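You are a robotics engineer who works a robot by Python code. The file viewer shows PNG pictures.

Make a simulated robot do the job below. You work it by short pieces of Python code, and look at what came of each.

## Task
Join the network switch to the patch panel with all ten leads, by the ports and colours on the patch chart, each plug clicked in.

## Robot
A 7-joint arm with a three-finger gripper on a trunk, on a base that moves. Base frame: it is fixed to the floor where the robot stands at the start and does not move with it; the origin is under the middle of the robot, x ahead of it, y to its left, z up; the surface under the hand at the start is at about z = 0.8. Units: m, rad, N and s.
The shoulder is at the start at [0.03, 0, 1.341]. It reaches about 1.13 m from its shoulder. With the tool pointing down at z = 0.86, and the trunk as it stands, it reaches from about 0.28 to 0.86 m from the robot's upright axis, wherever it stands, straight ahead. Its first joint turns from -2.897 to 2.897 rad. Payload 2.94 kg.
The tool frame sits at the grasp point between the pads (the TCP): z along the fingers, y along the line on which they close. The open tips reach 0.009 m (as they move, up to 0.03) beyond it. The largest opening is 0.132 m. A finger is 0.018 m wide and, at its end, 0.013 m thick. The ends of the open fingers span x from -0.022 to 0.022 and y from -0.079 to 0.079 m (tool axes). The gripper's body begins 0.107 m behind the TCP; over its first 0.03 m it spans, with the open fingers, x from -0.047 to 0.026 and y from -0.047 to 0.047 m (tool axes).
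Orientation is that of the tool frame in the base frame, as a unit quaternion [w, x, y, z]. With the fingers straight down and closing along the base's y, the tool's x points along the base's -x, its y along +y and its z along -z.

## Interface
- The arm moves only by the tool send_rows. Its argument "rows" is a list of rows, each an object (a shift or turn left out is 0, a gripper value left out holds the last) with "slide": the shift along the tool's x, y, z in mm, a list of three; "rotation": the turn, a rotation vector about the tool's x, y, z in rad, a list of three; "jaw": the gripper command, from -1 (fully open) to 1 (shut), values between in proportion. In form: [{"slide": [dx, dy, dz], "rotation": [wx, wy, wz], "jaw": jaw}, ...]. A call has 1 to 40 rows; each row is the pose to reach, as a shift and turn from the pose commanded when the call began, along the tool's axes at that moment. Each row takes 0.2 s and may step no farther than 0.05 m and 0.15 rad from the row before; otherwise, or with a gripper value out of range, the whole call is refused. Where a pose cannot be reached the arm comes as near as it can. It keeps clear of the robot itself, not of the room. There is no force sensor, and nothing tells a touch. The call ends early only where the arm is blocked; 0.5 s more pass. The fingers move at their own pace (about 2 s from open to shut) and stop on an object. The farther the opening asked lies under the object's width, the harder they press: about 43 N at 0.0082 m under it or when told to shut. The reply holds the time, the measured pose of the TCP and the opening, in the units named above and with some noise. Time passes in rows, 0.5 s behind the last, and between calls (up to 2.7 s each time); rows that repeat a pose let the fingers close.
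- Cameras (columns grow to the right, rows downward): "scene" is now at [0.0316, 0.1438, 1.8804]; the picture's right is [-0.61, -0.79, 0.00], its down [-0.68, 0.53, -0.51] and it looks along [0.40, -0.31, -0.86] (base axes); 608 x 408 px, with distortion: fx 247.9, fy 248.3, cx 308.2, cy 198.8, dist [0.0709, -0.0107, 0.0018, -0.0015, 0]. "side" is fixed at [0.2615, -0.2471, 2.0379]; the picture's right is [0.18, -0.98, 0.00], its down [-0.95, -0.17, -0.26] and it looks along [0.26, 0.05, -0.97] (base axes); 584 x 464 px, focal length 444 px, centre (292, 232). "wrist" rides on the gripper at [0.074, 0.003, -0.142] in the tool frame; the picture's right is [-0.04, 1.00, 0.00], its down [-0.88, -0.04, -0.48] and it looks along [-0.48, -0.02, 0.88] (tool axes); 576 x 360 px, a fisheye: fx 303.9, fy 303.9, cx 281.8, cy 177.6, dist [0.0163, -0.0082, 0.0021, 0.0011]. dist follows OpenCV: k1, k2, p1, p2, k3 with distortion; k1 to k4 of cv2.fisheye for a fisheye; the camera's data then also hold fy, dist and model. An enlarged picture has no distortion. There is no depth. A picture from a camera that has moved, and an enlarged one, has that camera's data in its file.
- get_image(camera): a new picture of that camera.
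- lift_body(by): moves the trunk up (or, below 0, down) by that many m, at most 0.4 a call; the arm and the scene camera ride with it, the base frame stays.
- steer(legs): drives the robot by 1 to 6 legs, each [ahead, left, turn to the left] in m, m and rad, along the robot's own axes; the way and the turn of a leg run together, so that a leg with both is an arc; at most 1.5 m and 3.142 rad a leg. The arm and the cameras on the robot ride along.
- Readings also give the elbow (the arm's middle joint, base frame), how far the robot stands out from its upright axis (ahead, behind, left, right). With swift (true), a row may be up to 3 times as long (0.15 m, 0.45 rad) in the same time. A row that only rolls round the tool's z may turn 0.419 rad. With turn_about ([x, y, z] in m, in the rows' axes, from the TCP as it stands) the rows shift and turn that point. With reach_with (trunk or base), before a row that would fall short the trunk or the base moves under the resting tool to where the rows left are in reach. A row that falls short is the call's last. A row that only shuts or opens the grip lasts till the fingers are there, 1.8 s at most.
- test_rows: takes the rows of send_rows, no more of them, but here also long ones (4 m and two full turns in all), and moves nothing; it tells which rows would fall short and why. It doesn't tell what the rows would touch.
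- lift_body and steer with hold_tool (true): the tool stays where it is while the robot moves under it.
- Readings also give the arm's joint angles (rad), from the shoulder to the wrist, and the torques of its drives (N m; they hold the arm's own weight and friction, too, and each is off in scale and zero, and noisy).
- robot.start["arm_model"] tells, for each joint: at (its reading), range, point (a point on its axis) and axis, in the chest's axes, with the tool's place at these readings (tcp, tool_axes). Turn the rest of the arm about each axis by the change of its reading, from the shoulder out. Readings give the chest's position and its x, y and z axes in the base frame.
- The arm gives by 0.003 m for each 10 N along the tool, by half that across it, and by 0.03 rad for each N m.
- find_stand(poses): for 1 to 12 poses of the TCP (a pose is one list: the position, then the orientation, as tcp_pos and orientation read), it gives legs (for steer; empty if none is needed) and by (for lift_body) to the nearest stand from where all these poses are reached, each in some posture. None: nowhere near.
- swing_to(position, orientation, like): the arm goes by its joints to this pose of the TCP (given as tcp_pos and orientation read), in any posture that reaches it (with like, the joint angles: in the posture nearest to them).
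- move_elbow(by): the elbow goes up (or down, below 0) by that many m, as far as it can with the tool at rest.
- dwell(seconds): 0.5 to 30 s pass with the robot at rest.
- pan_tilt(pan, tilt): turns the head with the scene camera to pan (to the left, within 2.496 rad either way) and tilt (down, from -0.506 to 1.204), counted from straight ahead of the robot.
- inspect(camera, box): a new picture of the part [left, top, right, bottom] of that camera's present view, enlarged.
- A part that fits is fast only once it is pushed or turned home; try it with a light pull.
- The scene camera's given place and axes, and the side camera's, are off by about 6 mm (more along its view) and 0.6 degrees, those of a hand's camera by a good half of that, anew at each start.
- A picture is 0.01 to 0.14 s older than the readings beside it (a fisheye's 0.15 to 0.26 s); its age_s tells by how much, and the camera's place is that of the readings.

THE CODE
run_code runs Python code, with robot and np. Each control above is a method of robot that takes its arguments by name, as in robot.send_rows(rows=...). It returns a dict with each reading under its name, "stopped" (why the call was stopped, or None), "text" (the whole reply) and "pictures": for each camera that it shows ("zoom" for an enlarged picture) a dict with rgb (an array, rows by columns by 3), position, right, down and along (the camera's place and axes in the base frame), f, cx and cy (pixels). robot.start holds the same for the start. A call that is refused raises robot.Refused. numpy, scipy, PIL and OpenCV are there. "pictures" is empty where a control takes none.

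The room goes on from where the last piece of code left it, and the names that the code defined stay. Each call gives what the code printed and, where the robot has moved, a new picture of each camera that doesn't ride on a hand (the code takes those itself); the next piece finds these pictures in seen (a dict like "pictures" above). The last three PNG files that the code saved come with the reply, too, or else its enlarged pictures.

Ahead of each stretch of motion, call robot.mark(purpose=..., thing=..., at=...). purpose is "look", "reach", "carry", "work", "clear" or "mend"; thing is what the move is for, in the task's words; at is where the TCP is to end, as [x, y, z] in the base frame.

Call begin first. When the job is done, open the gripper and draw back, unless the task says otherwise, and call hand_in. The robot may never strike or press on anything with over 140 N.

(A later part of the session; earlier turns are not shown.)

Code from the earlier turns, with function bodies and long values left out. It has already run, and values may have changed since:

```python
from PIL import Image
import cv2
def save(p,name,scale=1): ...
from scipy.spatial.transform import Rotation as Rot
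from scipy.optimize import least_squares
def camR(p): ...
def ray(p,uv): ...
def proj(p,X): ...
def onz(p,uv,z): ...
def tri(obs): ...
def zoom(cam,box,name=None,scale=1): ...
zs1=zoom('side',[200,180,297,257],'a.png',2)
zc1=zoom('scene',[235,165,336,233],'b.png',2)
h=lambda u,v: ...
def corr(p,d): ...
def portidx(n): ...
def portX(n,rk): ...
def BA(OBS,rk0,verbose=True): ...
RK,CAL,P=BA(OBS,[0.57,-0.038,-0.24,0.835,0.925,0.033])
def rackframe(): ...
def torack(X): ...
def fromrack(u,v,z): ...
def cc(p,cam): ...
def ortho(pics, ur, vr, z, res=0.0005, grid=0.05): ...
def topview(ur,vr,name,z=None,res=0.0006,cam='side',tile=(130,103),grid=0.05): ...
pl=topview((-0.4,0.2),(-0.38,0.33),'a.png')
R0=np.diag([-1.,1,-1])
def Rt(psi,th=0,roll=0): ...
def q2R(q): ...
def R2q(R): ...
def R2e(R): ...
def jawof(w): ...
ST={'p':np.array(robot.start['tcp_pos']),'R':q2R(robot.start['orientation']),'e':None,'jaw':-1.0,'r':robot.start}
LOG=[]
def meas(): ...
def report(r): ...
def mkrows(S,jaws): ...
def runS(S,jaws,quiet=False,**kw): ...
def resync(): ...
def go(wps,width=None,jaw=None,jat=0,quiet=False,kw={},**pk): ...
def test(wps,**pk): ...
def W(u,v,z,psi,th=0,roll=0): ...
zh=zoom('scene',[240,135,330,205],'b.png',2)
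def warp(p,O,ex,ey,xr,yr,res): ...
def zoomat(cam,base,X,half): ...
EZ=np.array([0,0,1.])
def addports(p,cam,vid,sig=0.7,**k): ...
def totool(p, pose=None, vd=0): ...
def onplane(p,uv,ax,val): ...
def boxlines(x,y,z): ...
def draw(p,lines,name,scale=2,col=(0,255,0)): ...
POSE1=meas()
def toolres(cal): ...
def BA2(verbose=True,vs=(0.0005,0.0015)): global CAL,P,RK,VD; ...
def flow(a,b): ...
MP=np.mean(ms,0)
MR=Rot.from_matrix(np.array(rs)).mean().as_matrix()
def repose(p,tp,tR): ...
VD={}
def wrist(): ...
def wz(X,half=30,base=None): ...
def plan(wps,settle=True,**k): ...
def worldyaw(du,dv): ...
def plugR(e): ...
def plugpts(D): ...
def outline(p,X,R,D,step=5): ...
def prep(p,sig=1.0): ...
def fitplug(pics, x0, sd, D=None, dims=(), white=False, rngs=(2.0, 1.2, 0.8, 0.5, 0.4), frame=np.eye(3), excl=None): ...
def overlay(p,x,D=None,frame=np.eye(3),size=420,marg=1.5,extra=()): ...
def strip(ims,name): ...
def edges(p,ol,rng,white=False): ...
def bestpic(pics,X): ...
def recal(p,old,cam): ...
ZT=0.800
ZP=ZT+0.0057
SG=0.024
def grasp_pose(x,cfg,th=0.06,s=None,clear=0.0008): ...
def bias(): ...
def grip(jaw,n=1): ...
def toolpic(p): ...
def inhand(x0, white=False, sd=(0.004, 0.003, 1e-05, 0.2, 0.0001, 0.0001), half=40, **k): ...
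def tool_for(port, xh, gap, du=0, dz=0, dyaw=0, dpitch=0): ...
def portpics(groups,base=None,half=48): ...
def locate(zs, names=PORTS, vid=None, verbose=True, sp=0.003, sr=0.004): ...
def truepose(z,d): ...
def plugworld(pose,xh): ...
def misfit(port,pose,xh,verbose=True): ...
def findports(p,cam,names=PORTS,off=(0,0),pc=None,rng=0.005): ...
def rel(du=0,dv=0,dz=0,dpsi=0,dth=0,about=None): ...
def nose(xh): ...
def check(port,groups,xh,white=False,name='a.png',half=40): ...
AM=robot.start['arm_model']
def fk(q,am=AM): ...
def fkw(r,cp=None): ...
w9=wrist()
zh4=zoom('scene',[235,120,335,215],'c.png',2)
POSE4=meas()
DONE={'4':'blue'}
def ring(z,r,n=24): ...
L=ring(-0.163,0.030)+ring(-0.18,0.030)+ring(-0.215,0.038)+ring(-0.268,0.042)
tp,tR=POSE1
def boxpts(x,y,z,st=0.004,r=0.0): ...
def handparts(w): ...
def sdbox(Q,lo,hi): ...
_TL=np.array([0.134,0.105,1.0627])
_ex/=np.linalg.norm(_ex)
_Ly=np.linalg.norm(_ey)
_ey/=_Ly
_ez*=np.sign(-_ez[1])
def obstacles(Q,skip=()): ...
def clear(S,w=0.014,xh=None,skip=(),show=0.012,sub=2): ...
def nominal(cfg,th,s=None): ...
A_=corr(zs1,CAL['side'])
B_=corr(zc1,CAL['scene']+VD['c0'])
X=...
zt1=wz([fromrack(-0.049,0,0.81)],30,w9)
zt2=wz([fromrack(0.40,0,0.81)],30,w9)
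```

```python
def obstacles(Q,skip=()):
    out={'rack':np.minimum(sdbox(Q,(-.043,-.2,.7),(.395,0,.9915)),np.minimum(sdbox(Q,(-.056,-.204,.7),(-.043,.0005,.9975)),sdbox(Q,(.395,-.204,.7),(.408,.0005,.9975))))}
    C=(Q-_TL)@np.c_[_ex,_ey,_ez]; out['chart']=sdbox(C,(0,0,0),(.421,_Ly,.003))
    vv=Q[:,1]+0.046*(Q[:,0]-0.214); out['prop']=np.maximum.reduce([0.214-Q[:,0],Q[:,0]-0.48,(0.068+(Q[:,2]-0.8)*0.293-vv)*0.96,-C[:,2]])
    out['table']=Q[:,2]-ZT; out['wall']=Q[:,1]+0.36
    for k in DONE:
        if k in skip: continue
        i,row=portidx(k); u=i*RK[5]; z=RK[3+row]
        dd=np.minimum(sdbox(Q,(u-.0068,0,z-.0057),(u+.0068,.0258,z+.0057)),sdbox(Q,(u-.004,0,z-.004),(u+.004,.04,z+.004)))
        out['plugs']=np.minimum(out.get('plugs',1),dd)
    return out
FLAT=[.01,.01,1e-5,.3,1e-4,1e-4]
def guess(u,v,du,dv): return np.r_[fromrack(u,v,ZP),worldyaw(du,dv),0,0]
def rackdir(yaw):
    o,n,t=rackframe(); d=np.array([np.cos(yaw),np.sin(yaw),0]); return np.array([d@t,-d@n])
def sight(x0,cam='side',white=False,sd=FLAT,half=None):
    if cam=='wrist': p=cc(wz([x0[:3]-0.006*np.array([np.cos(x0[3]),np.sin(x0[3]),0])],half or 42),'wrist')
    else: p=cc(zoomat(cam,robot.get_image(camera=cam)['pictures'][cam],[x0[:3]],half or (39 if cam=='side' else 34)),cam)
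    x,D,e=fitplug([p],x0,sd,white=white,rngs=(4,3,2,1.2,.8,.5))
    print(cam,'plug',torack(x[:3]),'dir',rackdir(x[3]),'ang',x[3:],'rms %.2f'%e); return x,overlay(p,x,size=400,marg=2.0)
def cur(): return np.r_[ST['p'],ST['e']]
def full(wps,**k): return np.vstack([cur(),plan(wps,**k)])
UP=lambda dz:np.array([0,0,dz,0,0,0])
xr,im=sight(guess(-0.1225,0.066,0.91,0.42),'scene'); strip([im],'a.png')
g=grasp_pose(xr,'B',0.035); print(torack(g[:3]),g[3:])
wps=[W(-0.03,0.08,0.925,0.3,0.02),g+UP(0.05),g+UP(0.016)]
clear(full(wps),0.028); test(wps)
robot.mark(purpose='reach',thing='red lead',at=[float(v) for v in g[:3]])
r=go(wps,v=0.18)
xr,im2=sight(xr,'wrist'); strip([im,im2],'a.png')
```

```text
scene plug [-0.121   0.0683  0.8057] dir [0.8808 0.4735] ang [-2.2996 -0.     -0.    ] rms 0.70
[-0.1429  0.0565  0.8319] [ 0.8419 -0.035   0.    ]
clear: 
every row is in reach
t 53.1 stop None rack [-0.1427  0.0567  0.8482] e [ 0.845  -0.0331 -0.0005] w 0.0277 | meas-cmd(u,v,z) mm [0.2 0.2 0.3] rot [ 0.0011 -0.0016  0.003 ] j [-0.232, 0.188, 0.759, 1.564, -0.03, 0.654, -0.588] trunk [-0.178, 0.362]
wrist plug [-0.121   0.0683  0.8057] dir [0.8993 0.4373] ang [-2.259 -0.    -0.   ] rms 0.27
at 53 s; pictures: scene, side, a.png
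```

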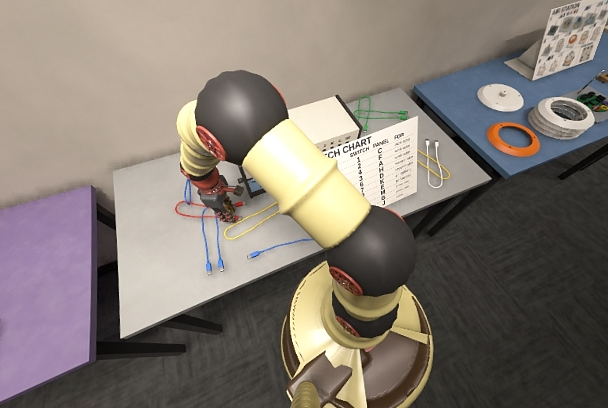

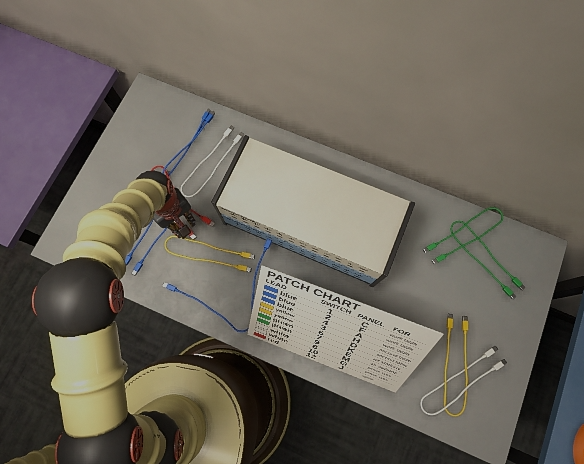

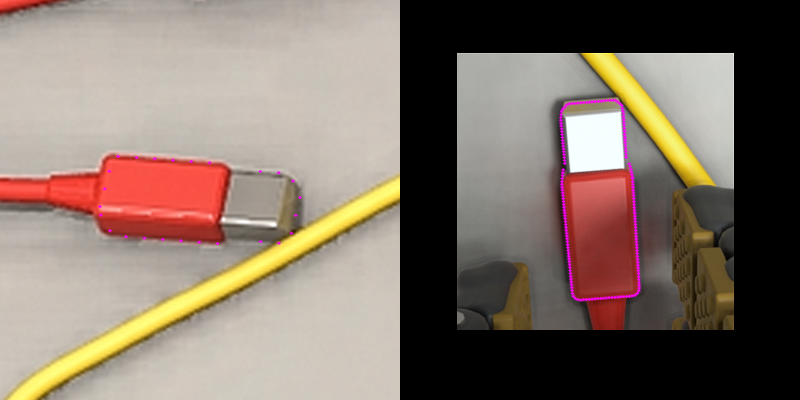

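```python
def footprint(g,w,pics,size=0.05,res=0.0002,z=None):
    R=Rt(*g[3:6]); c=g[:3]+R@[0,0,0.03]; c[2]=ZT+0.003 if z is None else z
    ex=R[:,1]*[1,1,0]; ex/=np.linalg.norm(ex); ey=np.cross(ex,EZ); out=None
    for p in pics:
        im,m=warp(p,c,ex,ey,(-size,size),(-size,size),res)
        if out is None: out=im
        else: out[m]=im[m]
    hw=w/2
    for xs,ys in[((.004,.022),(hw,hw+.013)),((-.022,-.004),(hw,hw+.013)),((-.009,.009),(-hw-.013,-hw))]:
        q=np.array([g[:3]+R@[xs[i],ys[j],0.03] for i,j in((0,0),(0,1),(1,1),(1,0))])-c
        cv2.polylines(out,[np.round((np.c_[q@ex,q@ey]+size)/res).astype(np.int32)],True,(0,255,0),1,cv2.LINE_AA)
    return out
g=grasp_pose(xr,'B',0.035)
pw=cc(wz([xr[:3]],70),'wrist')
strip([footprint(g,0.0275,[pw]),footprint(g,0.020,[pl[0]]+[bestpic(pl,xr[:3])])],'a.png')
```

```text
at 53 s; pictures: a.png
```

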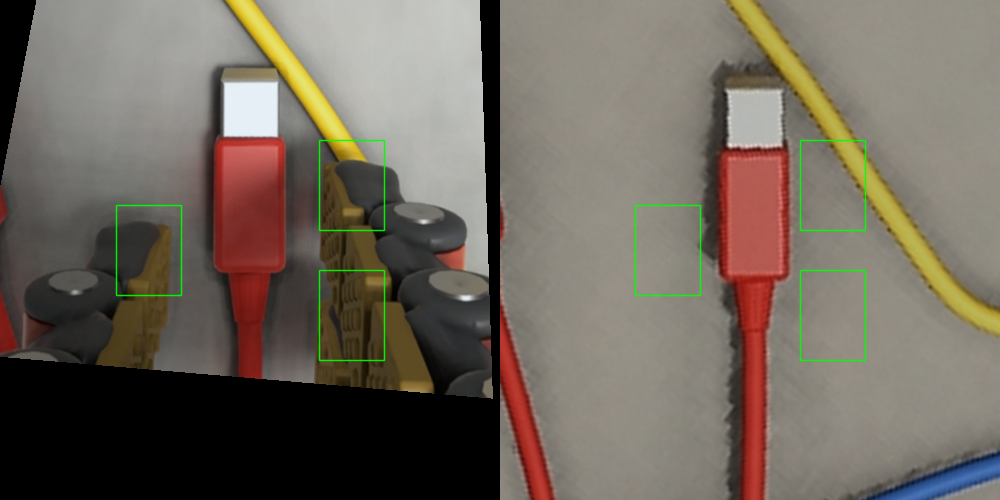

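```python
def fwd(x,d): return np.r_[np.cos(x[3])*d,np.sin(x[3])*d,0,0,0,0]
def close_on(x,cfg,th,white=False,name='a.png'):
    z0=meas(); r=grip(1.0); tp,tR=meas()
    p_=(z0[0]+tp)/2; x0=nominal(cfg,th); x0[2]=(p_[2]-ZP)/np.cos(th)+abs(x0[0])*np.tan(th)
    xh,e,q=inhand(x0,white=white,rngs=(3,2,1.2,.8,.5),half=45); print('in hand',xh,'rms %.2f'%e,'nominal z %.4f'%nominal(cfg,th)[2],'tq',r['joint torques'])
    strip([overlay(q,xh,frame=R0,size=450,marg=1.5),cv2.resize(q['rgb'].astype(np.uint8),(450,450))],name)
    return xh
g=grasp_pose(xr,'B',0.035)-bias()*0.5
r=go([g+fwd(xr,-0.013)+UP(0.008),g+fwd(xr,-0.013),g],width=0.020,v=0.04,rad=0.004)
x1,im=sight(xr,'wrist'); tp,tR=meas(); print(tR.T@(x1[:3]-tp))
xh=close_on(xr,'B',0.035)
```

```text
t 54.9 stop None rack [-0.1435  0.0575  0.8296] e [ 0.878  -0.0332  0.0046] w 0.0193 | meas-cmd(u,v,z) mm [-0.   0.2 -2.1] rot [ 0.0049  0.0016 -0.0031] j [-0.236, 0.213, 0.771, 1.557, -0.028, 0.625, -0.62] trunk [-0.178, 0.362]
wrist plug [-0.119   0.0683  0.8057] dir [0.8999 0.436 ] ang [-2.2575 -0.      0.    ] rms 0.28
[ 0.026  -0.0013  0.0248]
t 56.1 stop None rack [-0.1439  0.0581  0.83  ] e [ 0.878  -0.0341  0.0027] w 0.0142 | meas-cmd(u,v,z) mm [-0.4  0.8 -1.7] rot [ 0.003   0.0007 -0.0031] j [-0.237, 0.213, 0.771, 1.557, -0.03, 0.627, -0.616] trunk [-0.178, 0.362]
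in hand [ 0.0248 -0.0002  0.025   3.1531 -0.035   0.    ] rms 0.36 nominal z 0.0270 tq [-0.3, -16.81, -29.27, -10.87, 0.0, 0.1, -0.21]
at 56 s; pictures: scene, side, a.png
```

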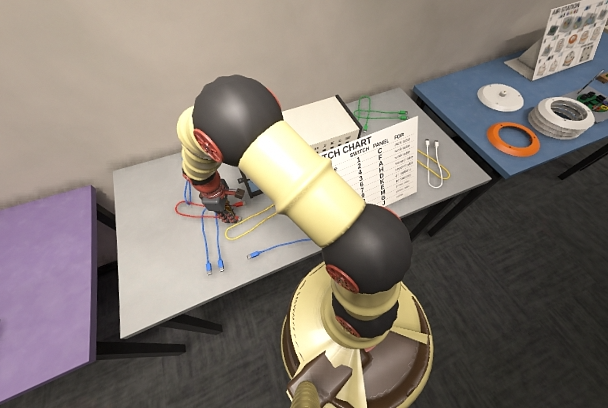

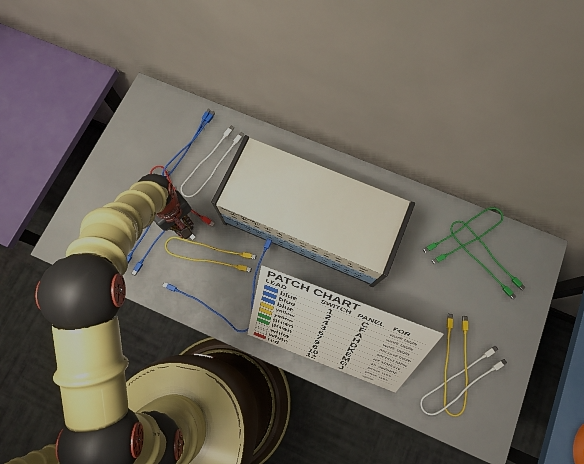

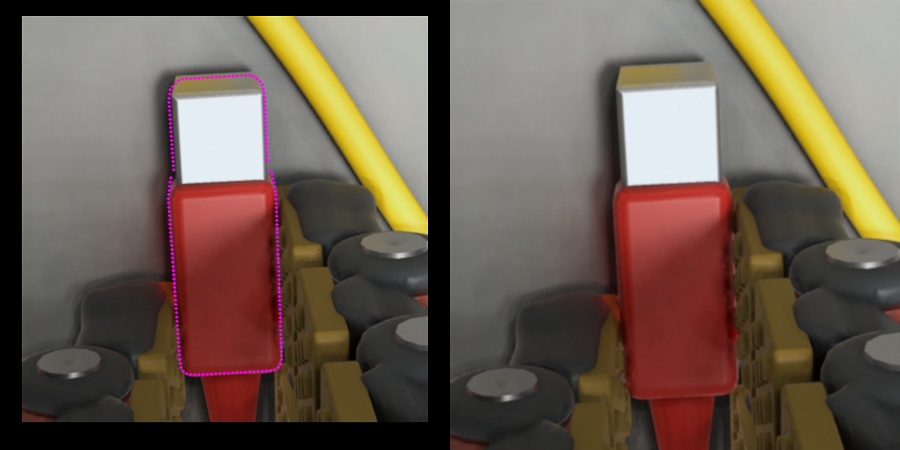

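```python
ZT=0.799; ZP=0.8047
KP=np.zeros(7+21+21+6)
def amod(k):
    am=dict(AM); am['at']=np.array(AM['at'])+k[:7]; am['point']=np.array(AM['point'])+k[7:28].reshape(7,3); am['axis']=np.array(AM['axis'])+k[28:49].reshape(7,3)
    am['tcp']=np.array(AM['tcp'])+k[49:52]; am['tool_axes']=(Rot.from_rotvec(k[52:55]).as_matrix()@np.array(AM['tool_axes']).T).T; return am
def fkall(Q,am):
    N=len(Q); p=np.tile(np.array(am['tcp'],float),(N,1)); R=np.tile(np.array(am['tool_axes'],float).T,(N,1,1))
    for k in range(6,-1,-1):
        ax=np.array(am['axis'][k],float); ax=ax/np.linalg.norm(ax); Rk=Rot.from_rotvec(ax*(Q[:,k]-am['at'][k])[:,None]).as_matrix(); c=np.array(am['point'][k])
        p=c+np.einsum('nij,nj->ni',Rk,p-c); R=Rk@R
    return p,R
def calfk():
    global KP,AMC
    rs=[l[2] for l in LOG]+[robot.start]; Q=np.array([r['joint angles'] for r in rs]); C=np.array([np.array(r['chest axes']).T for r in rs]); cp=np.array([r['chest position'] for r in rs])
    tp=np.array([r['tcp_pos'] for r in rs]); tR=np.array([q2R(r['orientation']) for r in rs])
    def res(k):
        p,R=fkall(Q,amod(k)); p=cp+np.einsum('nij,nj->ni',C,p); R=C@R
        return np.r_[((p-tp)/0.0008).ravel(),(Rot.from_matrix(R@tR.transpose(0,2,1)).as_rotvec()/0.0015).ravel(),k/0.002]
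    s=least_squares(res,KP,x_scale=1e-3); KP=s.x; AMC=amod(KP); N=len(rs)
    print('fk fit pos rms mm',np.round(s.fun[:3*N].reshape(-1,3).std(0)*0.8,2),'rot',np.round(s.fun[3*N:6*N].reshape(-1,3).std(0)*1.5,2),N)
calfk()
def fused(r):
    p,R=fk(r['joint angles'],AMC); C=np.array(r['chest axes']).T; p=np.array(r['chest position'])+C@p; R=C@R
    return (p+np.array(r['tcp_pos']))/2,Rot.from_matrix(np.array([R,q2R(r['orientation'])])).mean().as_matrix()
def meas(): return fused(ST['r'])
for l in LOG[-3:]: print(torack(fused(l[2])[0]),torack(l[2]['tcp_pos']),torack(l[0]))
zg_=np.mean([fused(l[2])[0][2] for l in LOG[-2:]]); x0=xh.copy(); x0[2]=(zg_-ZP)/np.cos(0.034)+0.0248*0.034; x0[4]=-0.034
xh,e,q=inhand(x0); print(xh,e)
XH=xh
wps=[cur()+UP(0.04),W(-0.19,0.03,1.0,0.2),W(-0.19,0.02,1.2,-0.9)]
clear(full(wps),xh=xh); test(wps)
robot.mark(purpose='carry',thing='red lead',at=[float(v) for v in tool_for('12',xh,0.017)[:3]])
r=go(wps,v=0.18)
z=zoom('scene',[120,60,300,290],'a.png',2)
```

```text
fk fit pos rms mm [0.64 0.78 0.96] rot [1.08 1.54 1.21] 33
[-0.1427  0.0565  0.8478] [-0.1427  0.0567  0.8482] [-0.1429  0.0565  0.8479]
[-0.144   0.0578  0.83  ] [-0.1435  0.0575  0.8296] [-0.1435  0.0573  0.8317]
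[-0.1441  0.0584  0.8302] [-0.1439  0.0581  0.83  ] [-0.1435  0.0573  0.8317]
[ 0.0242 -0.0002  0.0262  3.1502 -0.034   0.    ] 0.26056994985241466
clear: plug-table 1.6@0.00, finger-table 1.9@0.00
every row is in reach
t 60.3 stop None rack [-0.1904  0.0193  1.2003] e [-0.8994  0.0005  0.0022] w 0.0142 | meas-cmd(u,v,z) mm [-0.4 -0.7  0.3] rot [ 0.001  -0.002   0.0006] j [-0.267, 0.087, 0.374, 1.318, 0.002, 1.356, 1.166] trunk [-0.178, 0.362]
at 60 s; pictures: scene, side, a.png
```

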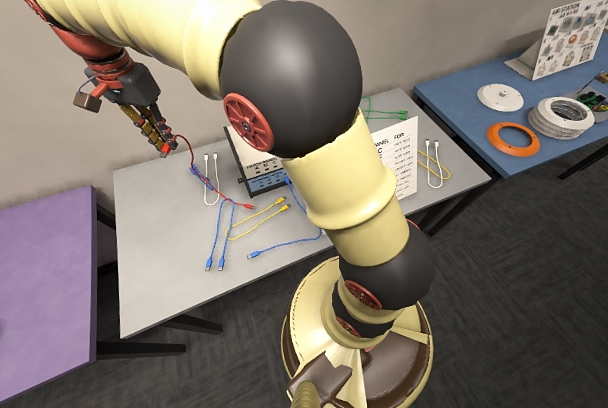

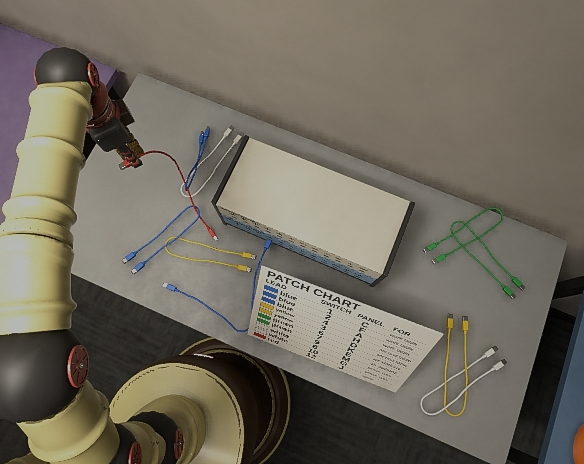

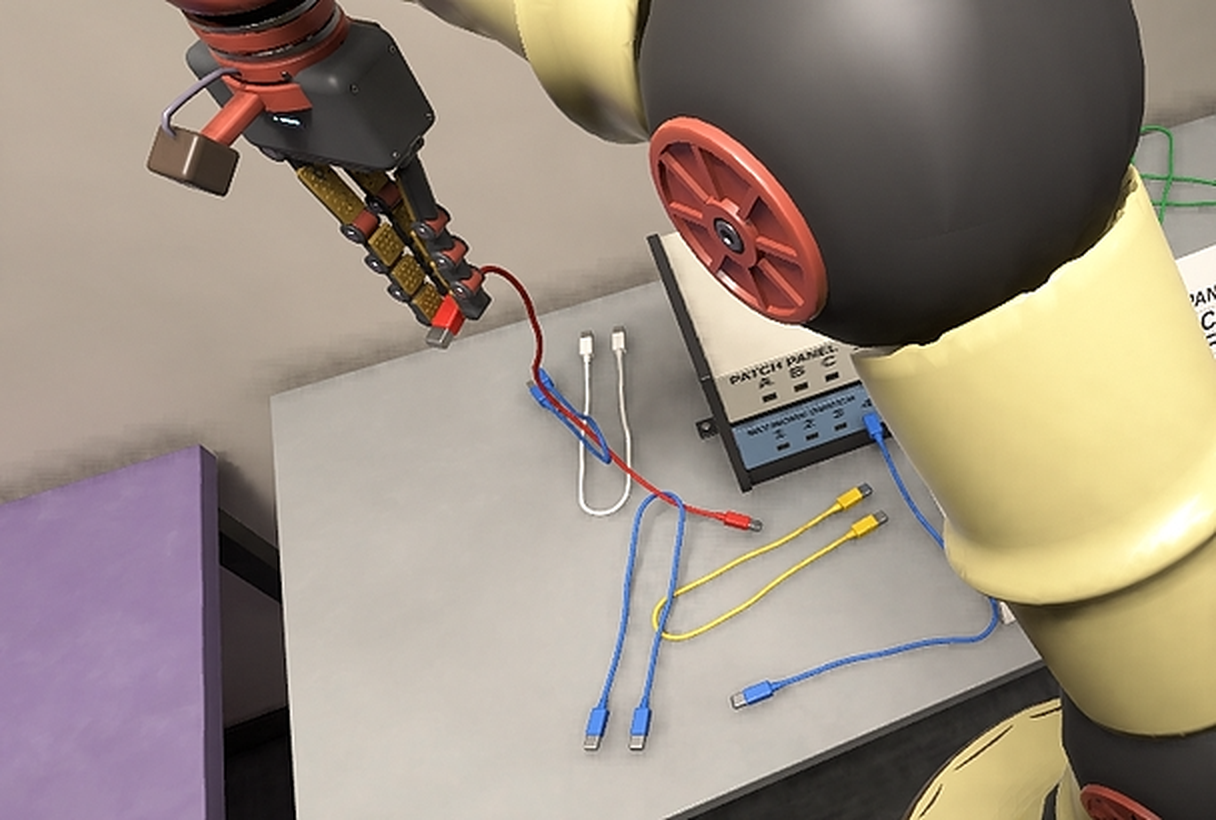

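```python
def trunk(by,**k):
    z0=ST['r']['chest position'][2]; t0=ST['r']['trunk travel left (down, up)'][0]
    r=robot.lift_body(by=by,**k); ST['r']=r; ST['p']=ST['p']+[0,0,t0-r['trunk travel left (down, up)'][0]]
    LOG.append((ST['p'].copy(),ST['R'].copy(),{a:b for a,b in r.items() if a!='pictures'})); report(r); return r
r=trunk(0.17)
z=zoom('scene',[130,60,300,290],'a.png',2)
z=zoom('side',[60,100,270,300],'b.png',2)
```

```text
t 63.6 stop None rack [-0.1905  0.0194  1.3683] e [-0.8994  0.0002  0.0016] w 0.0142 | meas-cmd(u,v,z) mm [-0.5 -0.6 -1.7] rot [ 0.0009 -0.0014  0.0006] j [-0.267, 0.089, 0.368, 1.326, 0.002, 1.353, 1.166] trunk [-0.348, 0.192]
at 64 s; pictures: scene, side, a.png, b.png
```

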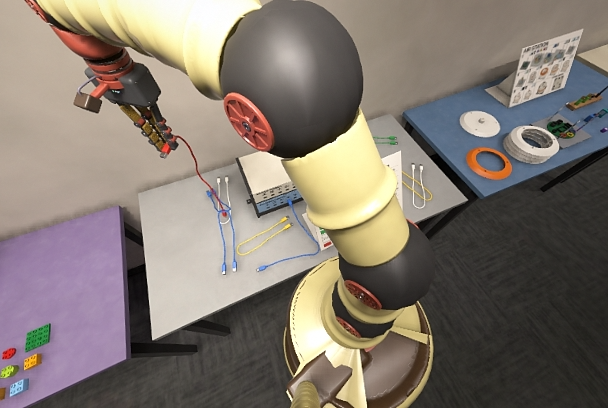

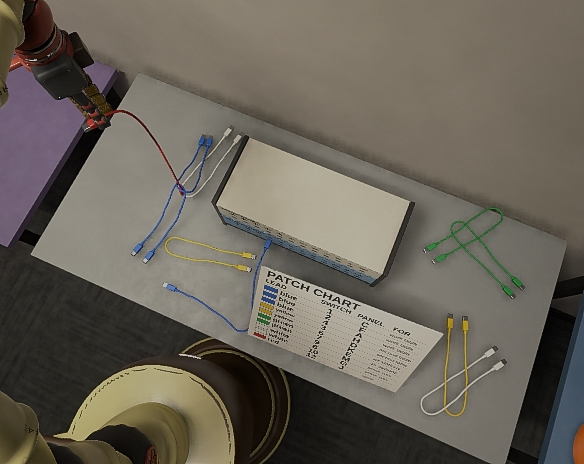

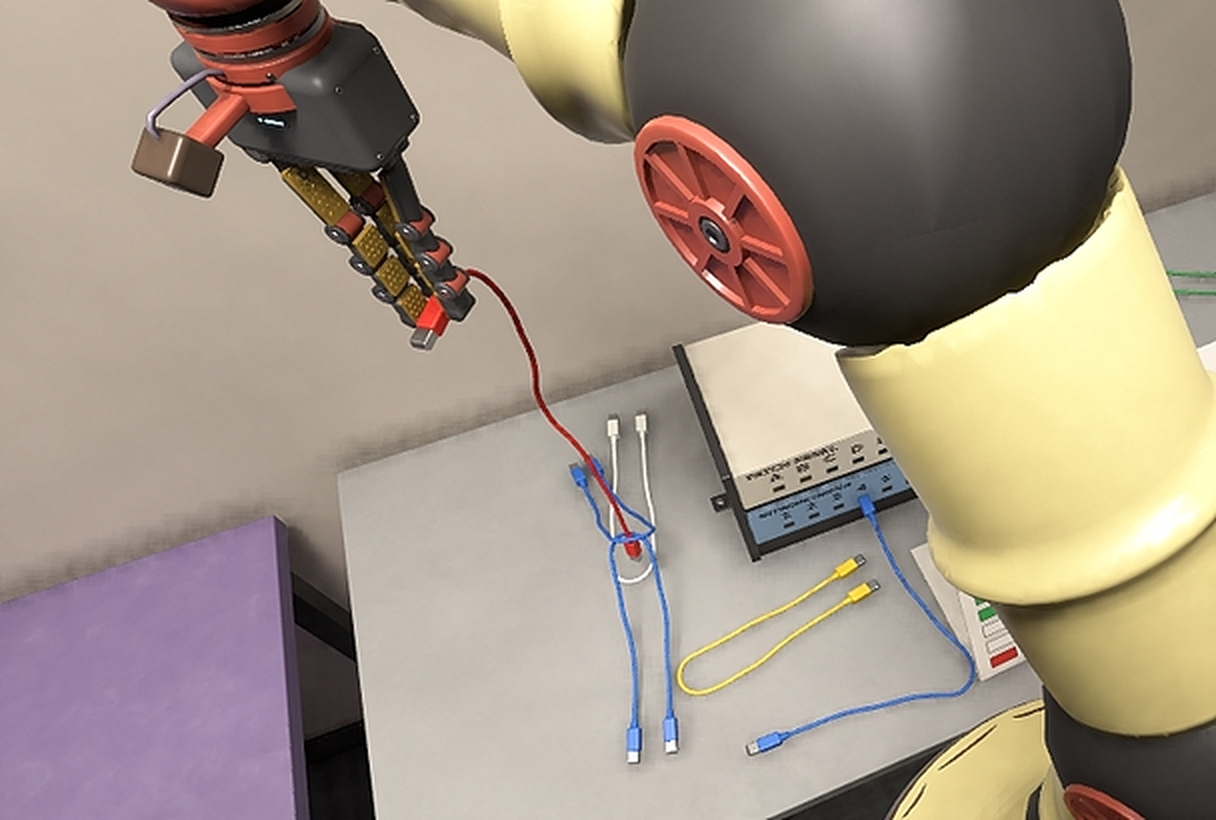

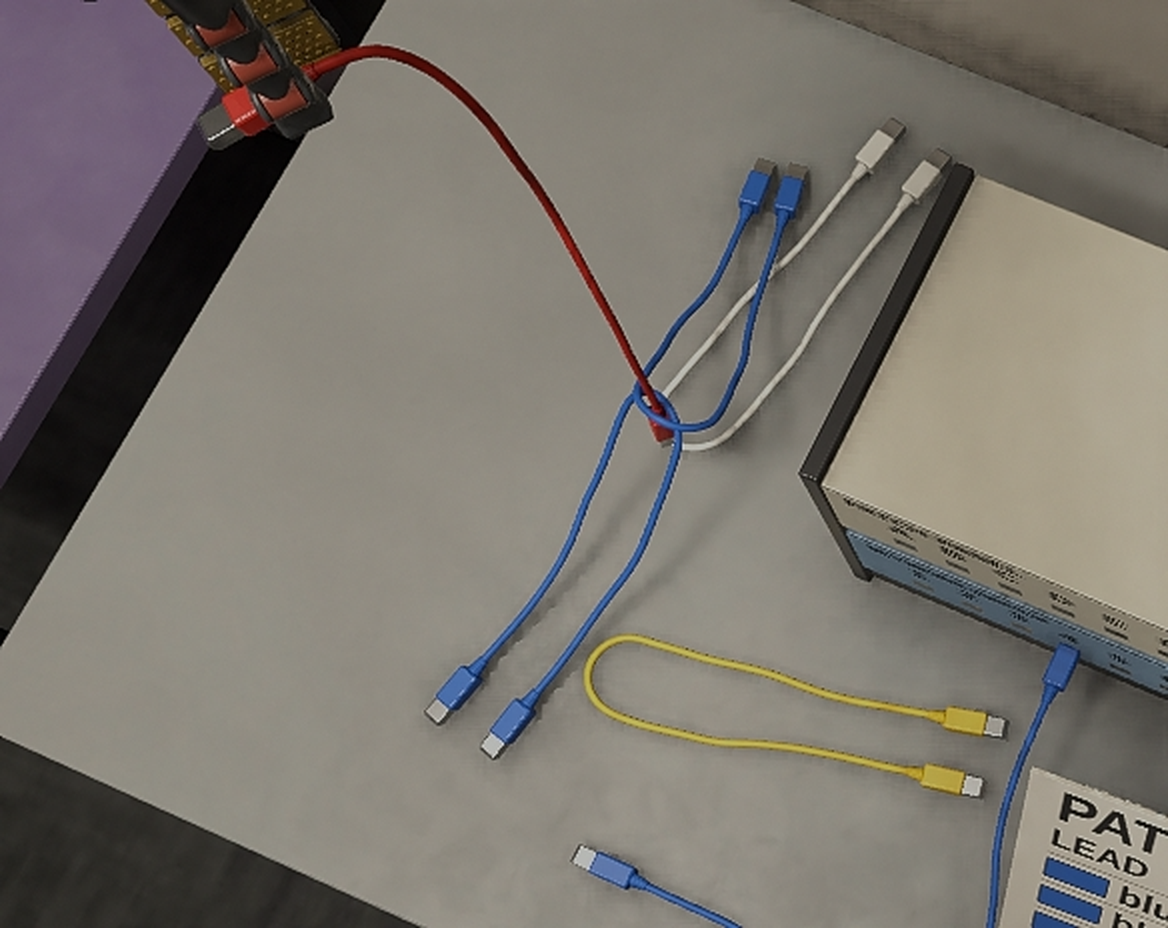

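```python
wps=[W(-0.21,0.14,1.385,-1.0)]; test(wps)
robot.mark(purpose='mend',thing='red lead',at=[float(v) for v in wps[0][:3]])
r=go(wps,v=0.15)
z=zoom('side',[60,100,270,300],'b.png',2)
```

```text
every row is in reach
t 66.6 stop None rack [-0.2093  0.138   1.3864] e [-0.9958  0.0011  0.0023] w 0.0142 | meas-cmd(u,v,z) mm [ 0.7 -2.   1.4] rot [ 0.0003 -0.0025  0.0042] j [-0.422, -0.136, 0.398, 1.534, 0.0, 1.339, 1.417] trunk [-0.348, 0.192]
at 67 s; pictures: scene, side, b.png
```

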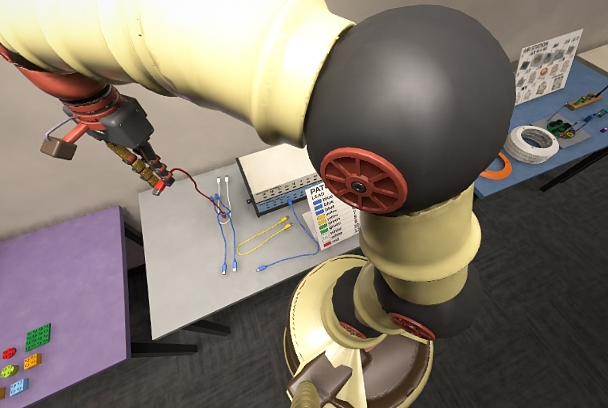

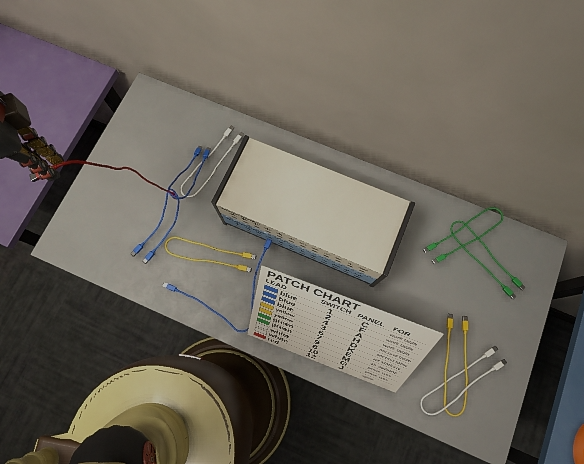

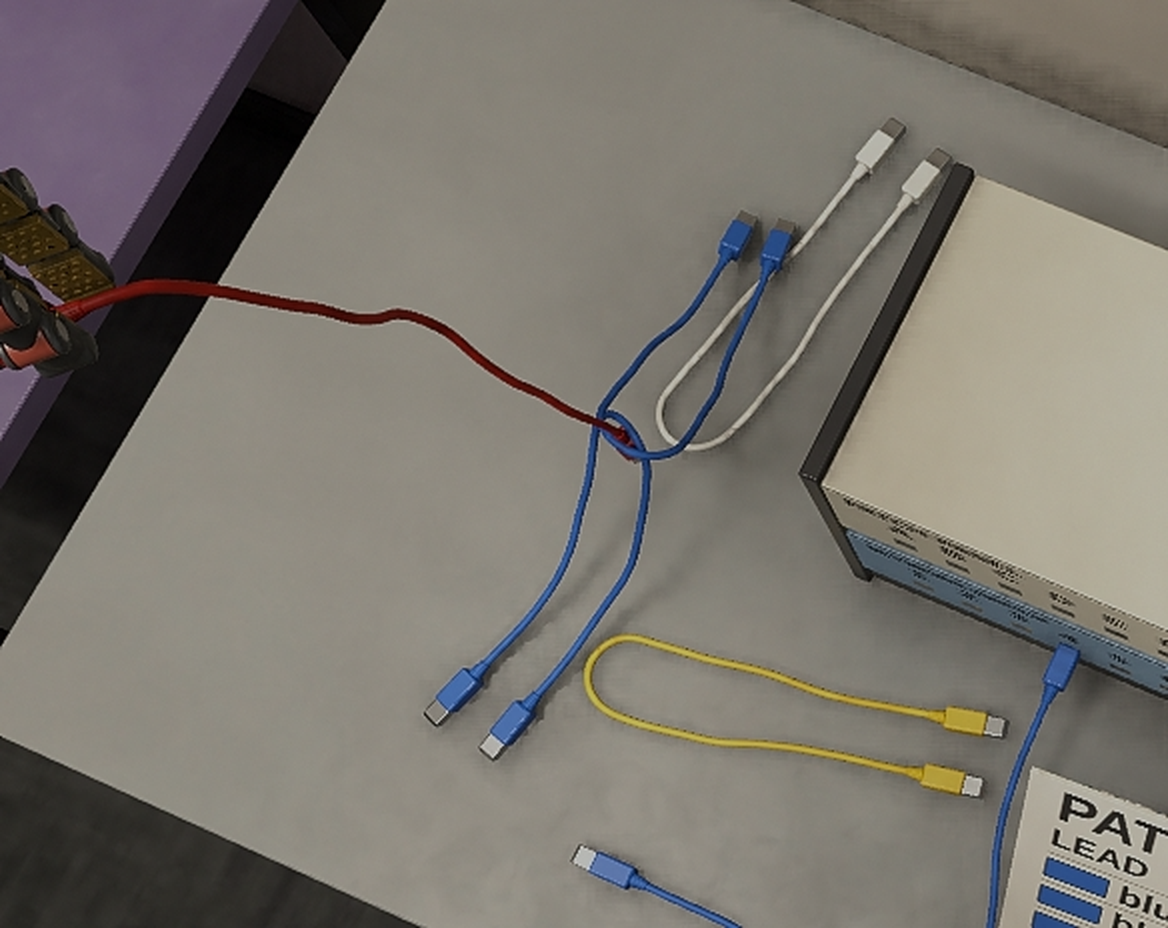

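```python
za=zoom('side',[150,175,200,215]); zb_=zoom('scene',[200,195,250,235]); 
strip([za['rgb'].astype(np.uint8)[:408],zb_['rgb'].astype(np.uint8)],'a.png')
Sx=cc(seen['side'],'side'); Cx=cc(seen['scene'],'scene')
X,e=tri([(Sx,(175,196)),(Cx,(224,215))]); print(torack(X),e)
zw_=wz([X],35); save(zw_,'b.png',1.3)
```

```text
Traceback (most recent call last):
  File "code53", line 3, in <module>
    strip([za['rgb'].astype(np.uint8)[:408],zb_['rgb'].astype(np.uint8)],'a.png')
    ~~~~~^^^^^^^^^^^^^^^^^^^^^^^^^^^^^^^^^^^^^^^^^^^^^^^^^^^^^^^^^^^^^^^^^^^^^^^^
  File "code22", line 69, in strip
    def strip(ims,name): Image.fromarray(np.hstack(ims)).save(name)
                                         ~~~~~~~~~^^^^^
ValueError: all the input array dimensions except for the concatenation axis must match exactly, but along dimension 0, the array at index 0 has size 408 and the array at index 1 has size 410
at 67 s; pictures: 347_zoom.png, 348_zoom.png
```

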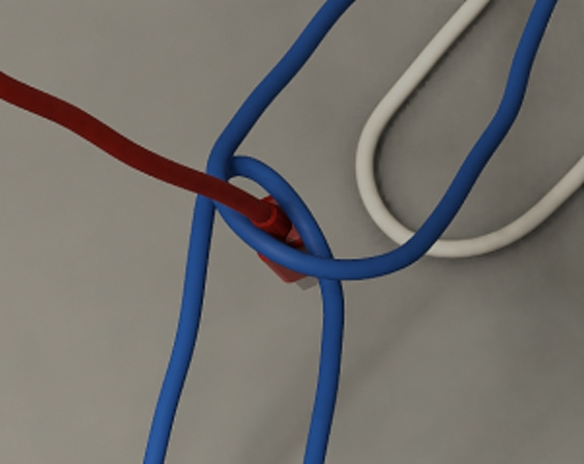

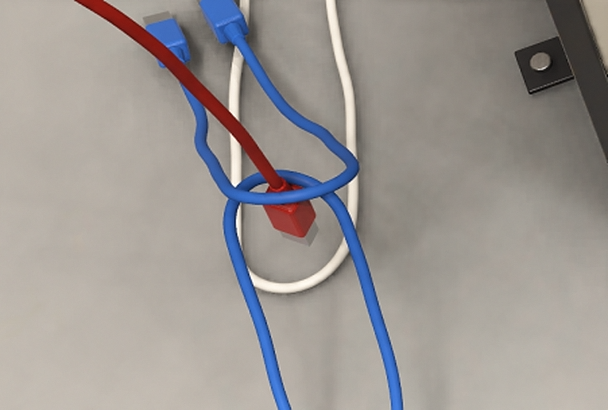

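```python
def strip(ims,name):
    H=max(i.shape[0] for i in ims); Image.fromarray(np.hstack([np.pad(i.astype(np.uint8),((0,H-i.shape[0]),(0,0),(0,0))) for i in ims])).save(name)
A_=cc(za,'side'); B_=cc(zb_,'scene')
for nm,a,b in[('boot',(270,213),(278,186)),('nose',(308,284),(303,240))]:
    X,e=tri([(A_,a),(B_,b)]); print(nm,torack(X),e)
zs_=cc(zoom('side',[60,100,270,300]),'side')
for nm,uv in[('B2a',(480,668)),('B2b',(532,700)),('B3a',(726,262)),('B3b',(771,272))]: print(nm,torack(onz(zs_,h(*uv),0.81)))
zc_=zoom('scene',[130,150,260,280],'a.png',2)
```

```text
boot [-0.1744  0.0045  0.9445] [0.00014729381463817333, 0.00014729381463826364]
nose [-0.1759  0.007   0.9034] [0.001244126975039384, 0.001244126975039367]
B2a [-0.2384  0.1456  0.81  ]
B2b [-0.1996  0.1508  0.81  ]
B3a [-0.2209 -0.156   0.81  ]
B3b [-0.191  -0.1612  0.81  ]
at 67 s; pictures: a.png
```

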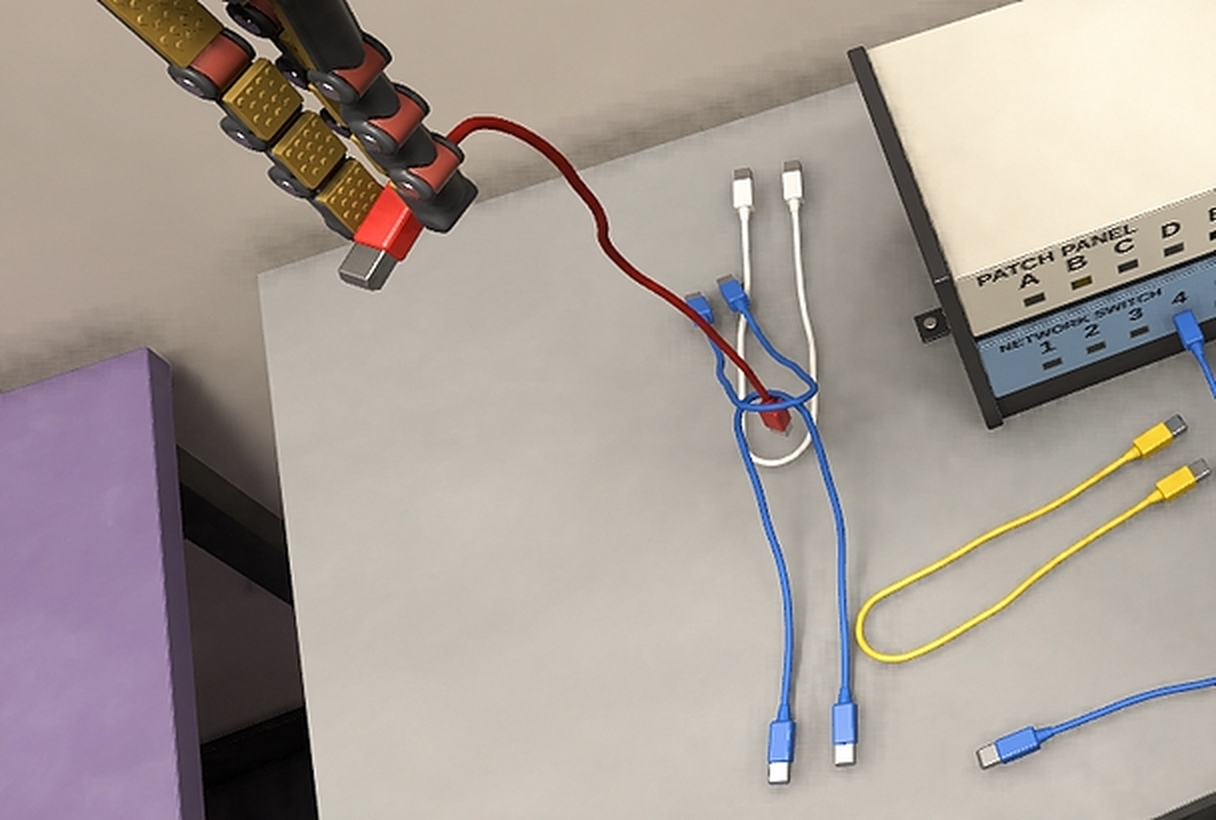

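```python
wps=[W(-0.232,0.06,1.297,-1.0)]
robot.mark(purpose='mend',thing='red lead',at=[float(v) for v in wps[0][:3]])
r=go(wps,v=0.08)
za=zoom('side',[140,160,220,224]); zb_=zoom('scene',[190,175,265,250]); strip([za['rgb'],zb_['rgb']],'a.png')
```

```text
t 69.2 stop None rack [-0.2312  0.06    1.2978] e [-0.9959  0.0014  0.003 ] w 0.0142 | meas-cmd(u,v,z) mm [ 0.8 -0.   0.8] rot [ 0.0005 -0.0033  0.0041] j [-0.368, 0.051, 0.45, 1.443, 0.0, 1.189, 1.363] trunk [-0.348, 0.192]
at 70 s; pictures: scene, side, a.png
```

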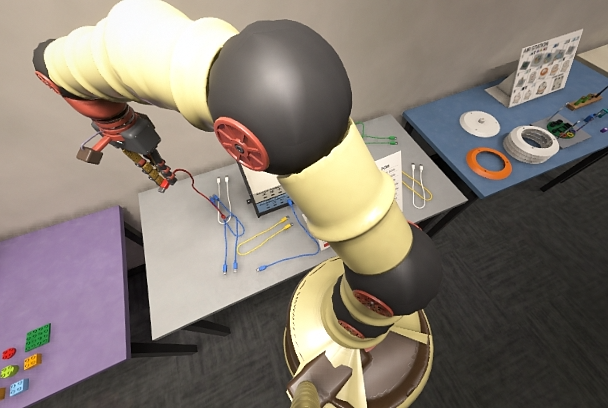

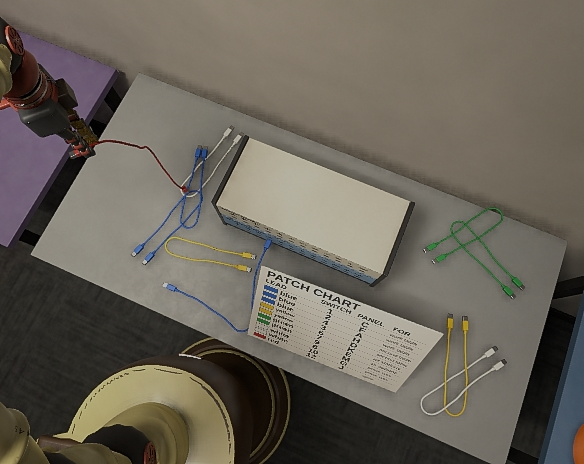

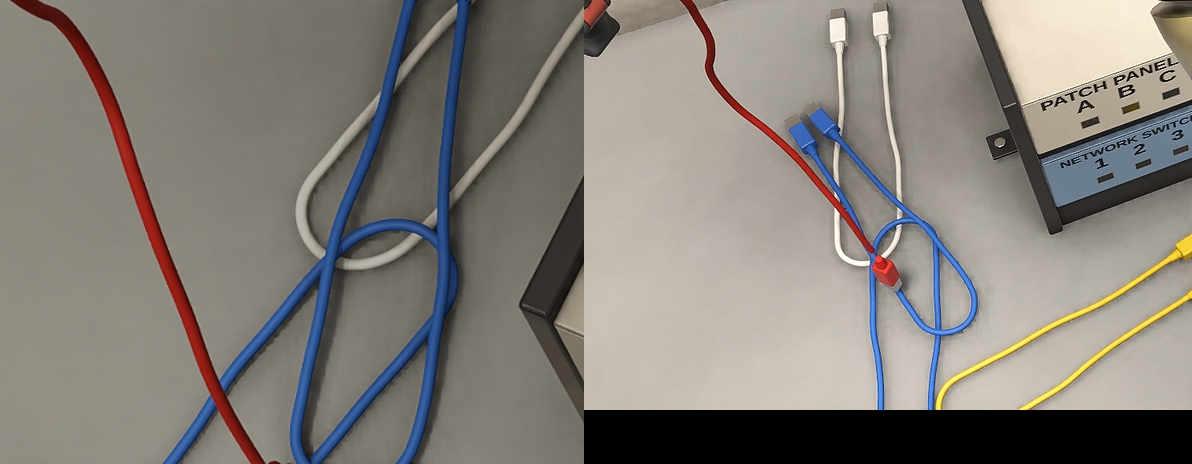

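```python
wps=[W(-0.225,0.04,1.54,-1.2),W(0.1,-0.06,1.55,-1.65,0.1),W(0.5,-0.07,1.53,-1.806,0.35),W(0.69,-0.07,1.36,-1.806,0.3)]
print(Rt(-1.806,0.3)[:,2]@rackframe()[2])
test(wps)
```

```text
0.29552019033635574
every row is in reach
at 74 s; pictures: scene, side
```

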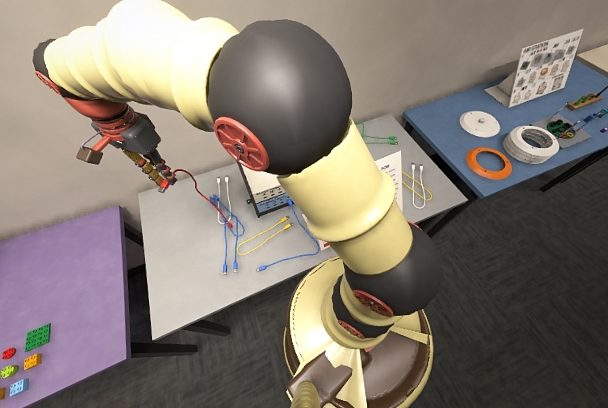

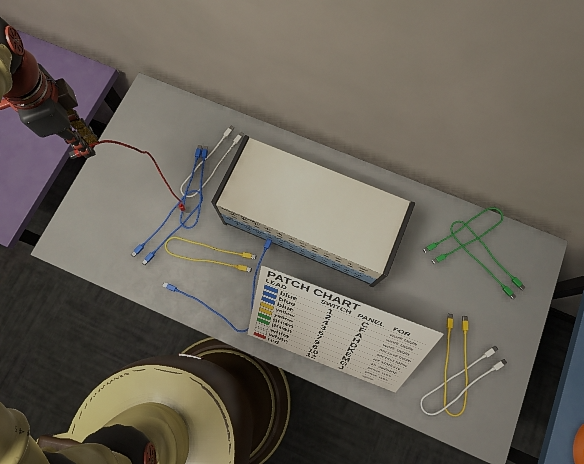

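```python
robot.mark(purpose='carry',thing='red lead',at=[float(v) for v in tool_for('12',xh,0.017)[:3]])
r=go(wps,v=0.2,ramp=1.3,rad=0.09)
za=zoom('side',[420,200,584,330]); zb_=zoom('scene',[370,90,470,200]); strip([za['rgb'],zb_['rgb']],'a.png')
save(wrist(),'w.png',1.5)
```

```text
t 82.4 stop None rack [ 0.6966 -0.0717  1.3575] e [-1.8041  0.2927 -0.0006] w 0.0142 | meas-cmd(u,v,z) mm [ 6.6 -1.7 -2.5] rot [ 0.0072 -0.0011  0.0019] j [0.963, 0.946, 0.007, 0.447, -0.218, 1.539, 0.827] trunk [-0.348, 0.192]
at 84 s; pictures: scene, side, a.png, w.png
```

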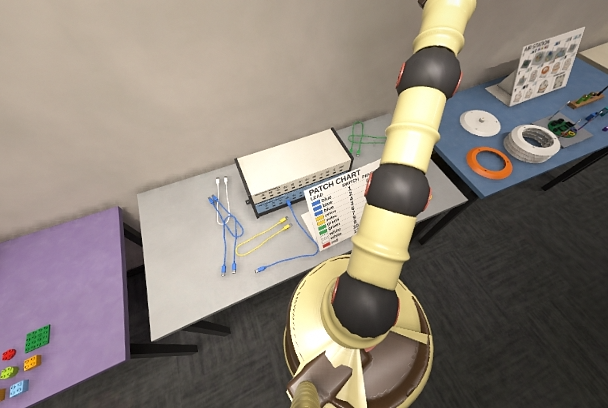

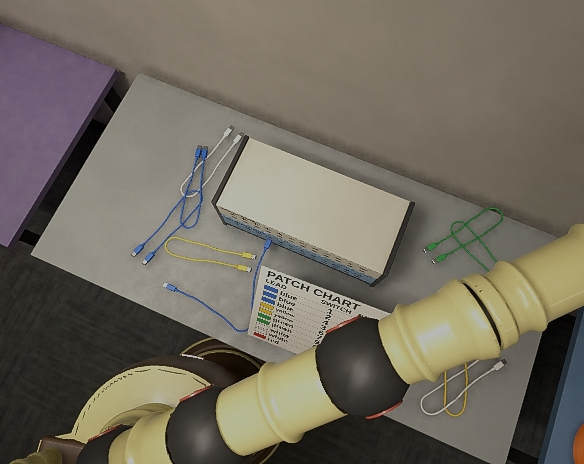

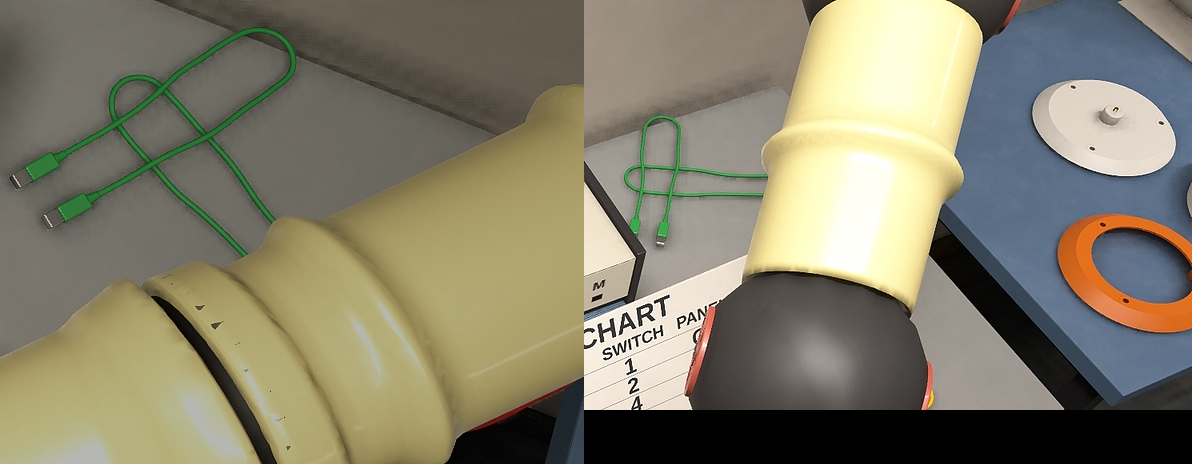

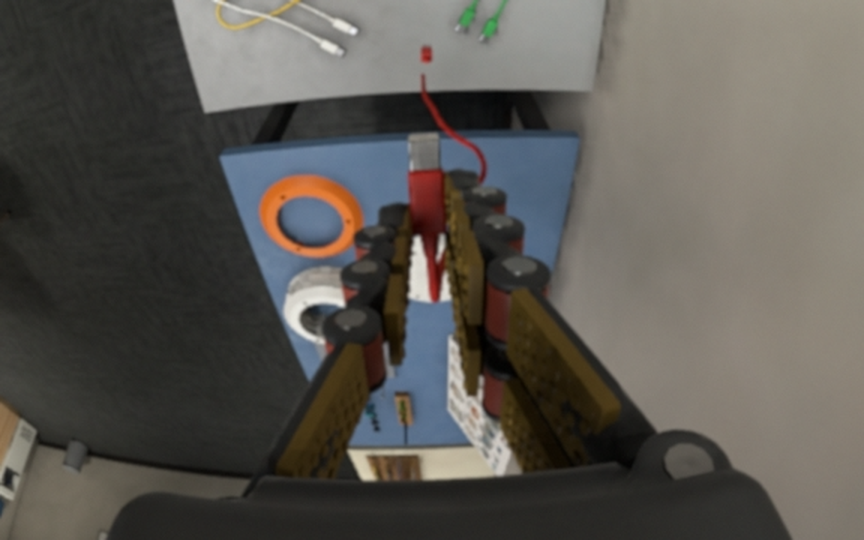

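```python
zq=repose(zoom('wrist',[250,10,320,80]),*meas()); save(zq,'a.png',1.2)
q=cc(zq,'wrist')
for z_ in(0.88,0.9): print(torack(onz(cc(wrist(),'wrist'),(284,36),z_)))
```

```text
[ 0.7865 -0.0779  0.88  ]
[ 0.7797 -0.0777  0.9   ]
at 85 s; pictures: a.png
```

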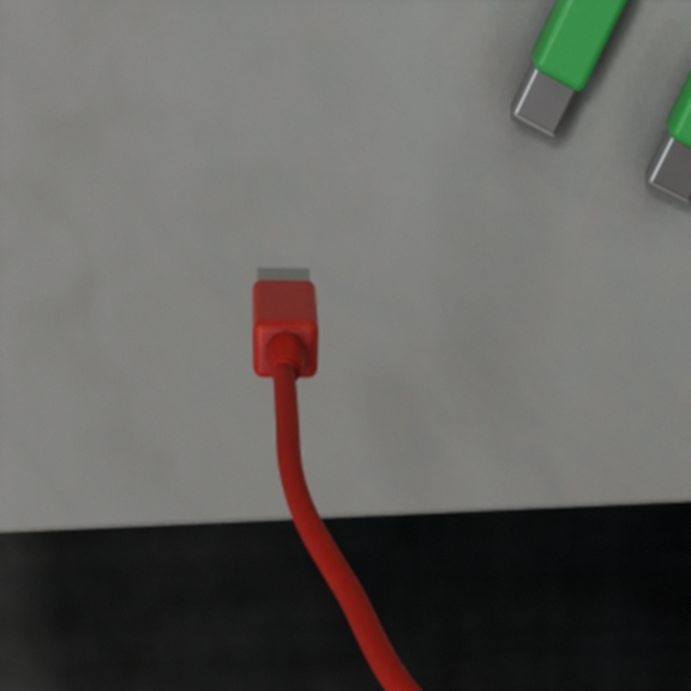

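```python
def W2(u,v,z,psi,lean=0,th=0):
    o,n,t=rackframe(); R=Rot.from_rotvec(-t*lean).as_matrix()@Rt(psi,th); e=R2e(R); e[0]+=2*np.pi*np.round((psi-e[0])/(2*np.pi)); return np.r_[fromrack(u,v,z),e]
print((-Rt(*W2(0,0,0,-2,0.1)[3:])[:,2])@rackframe()[1])
xh2,e,q=inhand(xh); print(xh2,e)
PSIREF=-3.377; g=tool_for('12',xh2,0.018); print(torack(g[:3]),g[3:])
wps=[W2(0.685,-0.07,1.28,-1.806,0,0.25),W2(0.58,-0.04,1.16,-1.85,0.03,0.1),W2(0.48,0.03,1.03,-1.95,0.1),W2(0.41,0.042,0.94,-2.3,0.11),W2(0.365,0.046,0.905,-2.9,0.09),W2(0.353,0.045,0.897,-3.377,0.04),g]
clear(full(wps),xh=xh2,show=0.015); test(wps)
```

```text
0.09983341664682788
[ 0.0225 -0.0005  0.0262  3.162  -0.034   0.    ] 0.35215950831177484
[0.3527 0.0413 0.8819] [-3.3975 -0.034  -0.0007]
clear: finger-rack -6.2@0.63, plug-rack 6.0@1.00, box-chart 6.7@0.81, body-chart 8.4@0.58, body-rack 9.5@0.79, finger-prop 12.3@0.92, wrist-chart 13.5@1.00
every row is in reach
at 85 s; pictures: scene, side, 366_zoom.png
```

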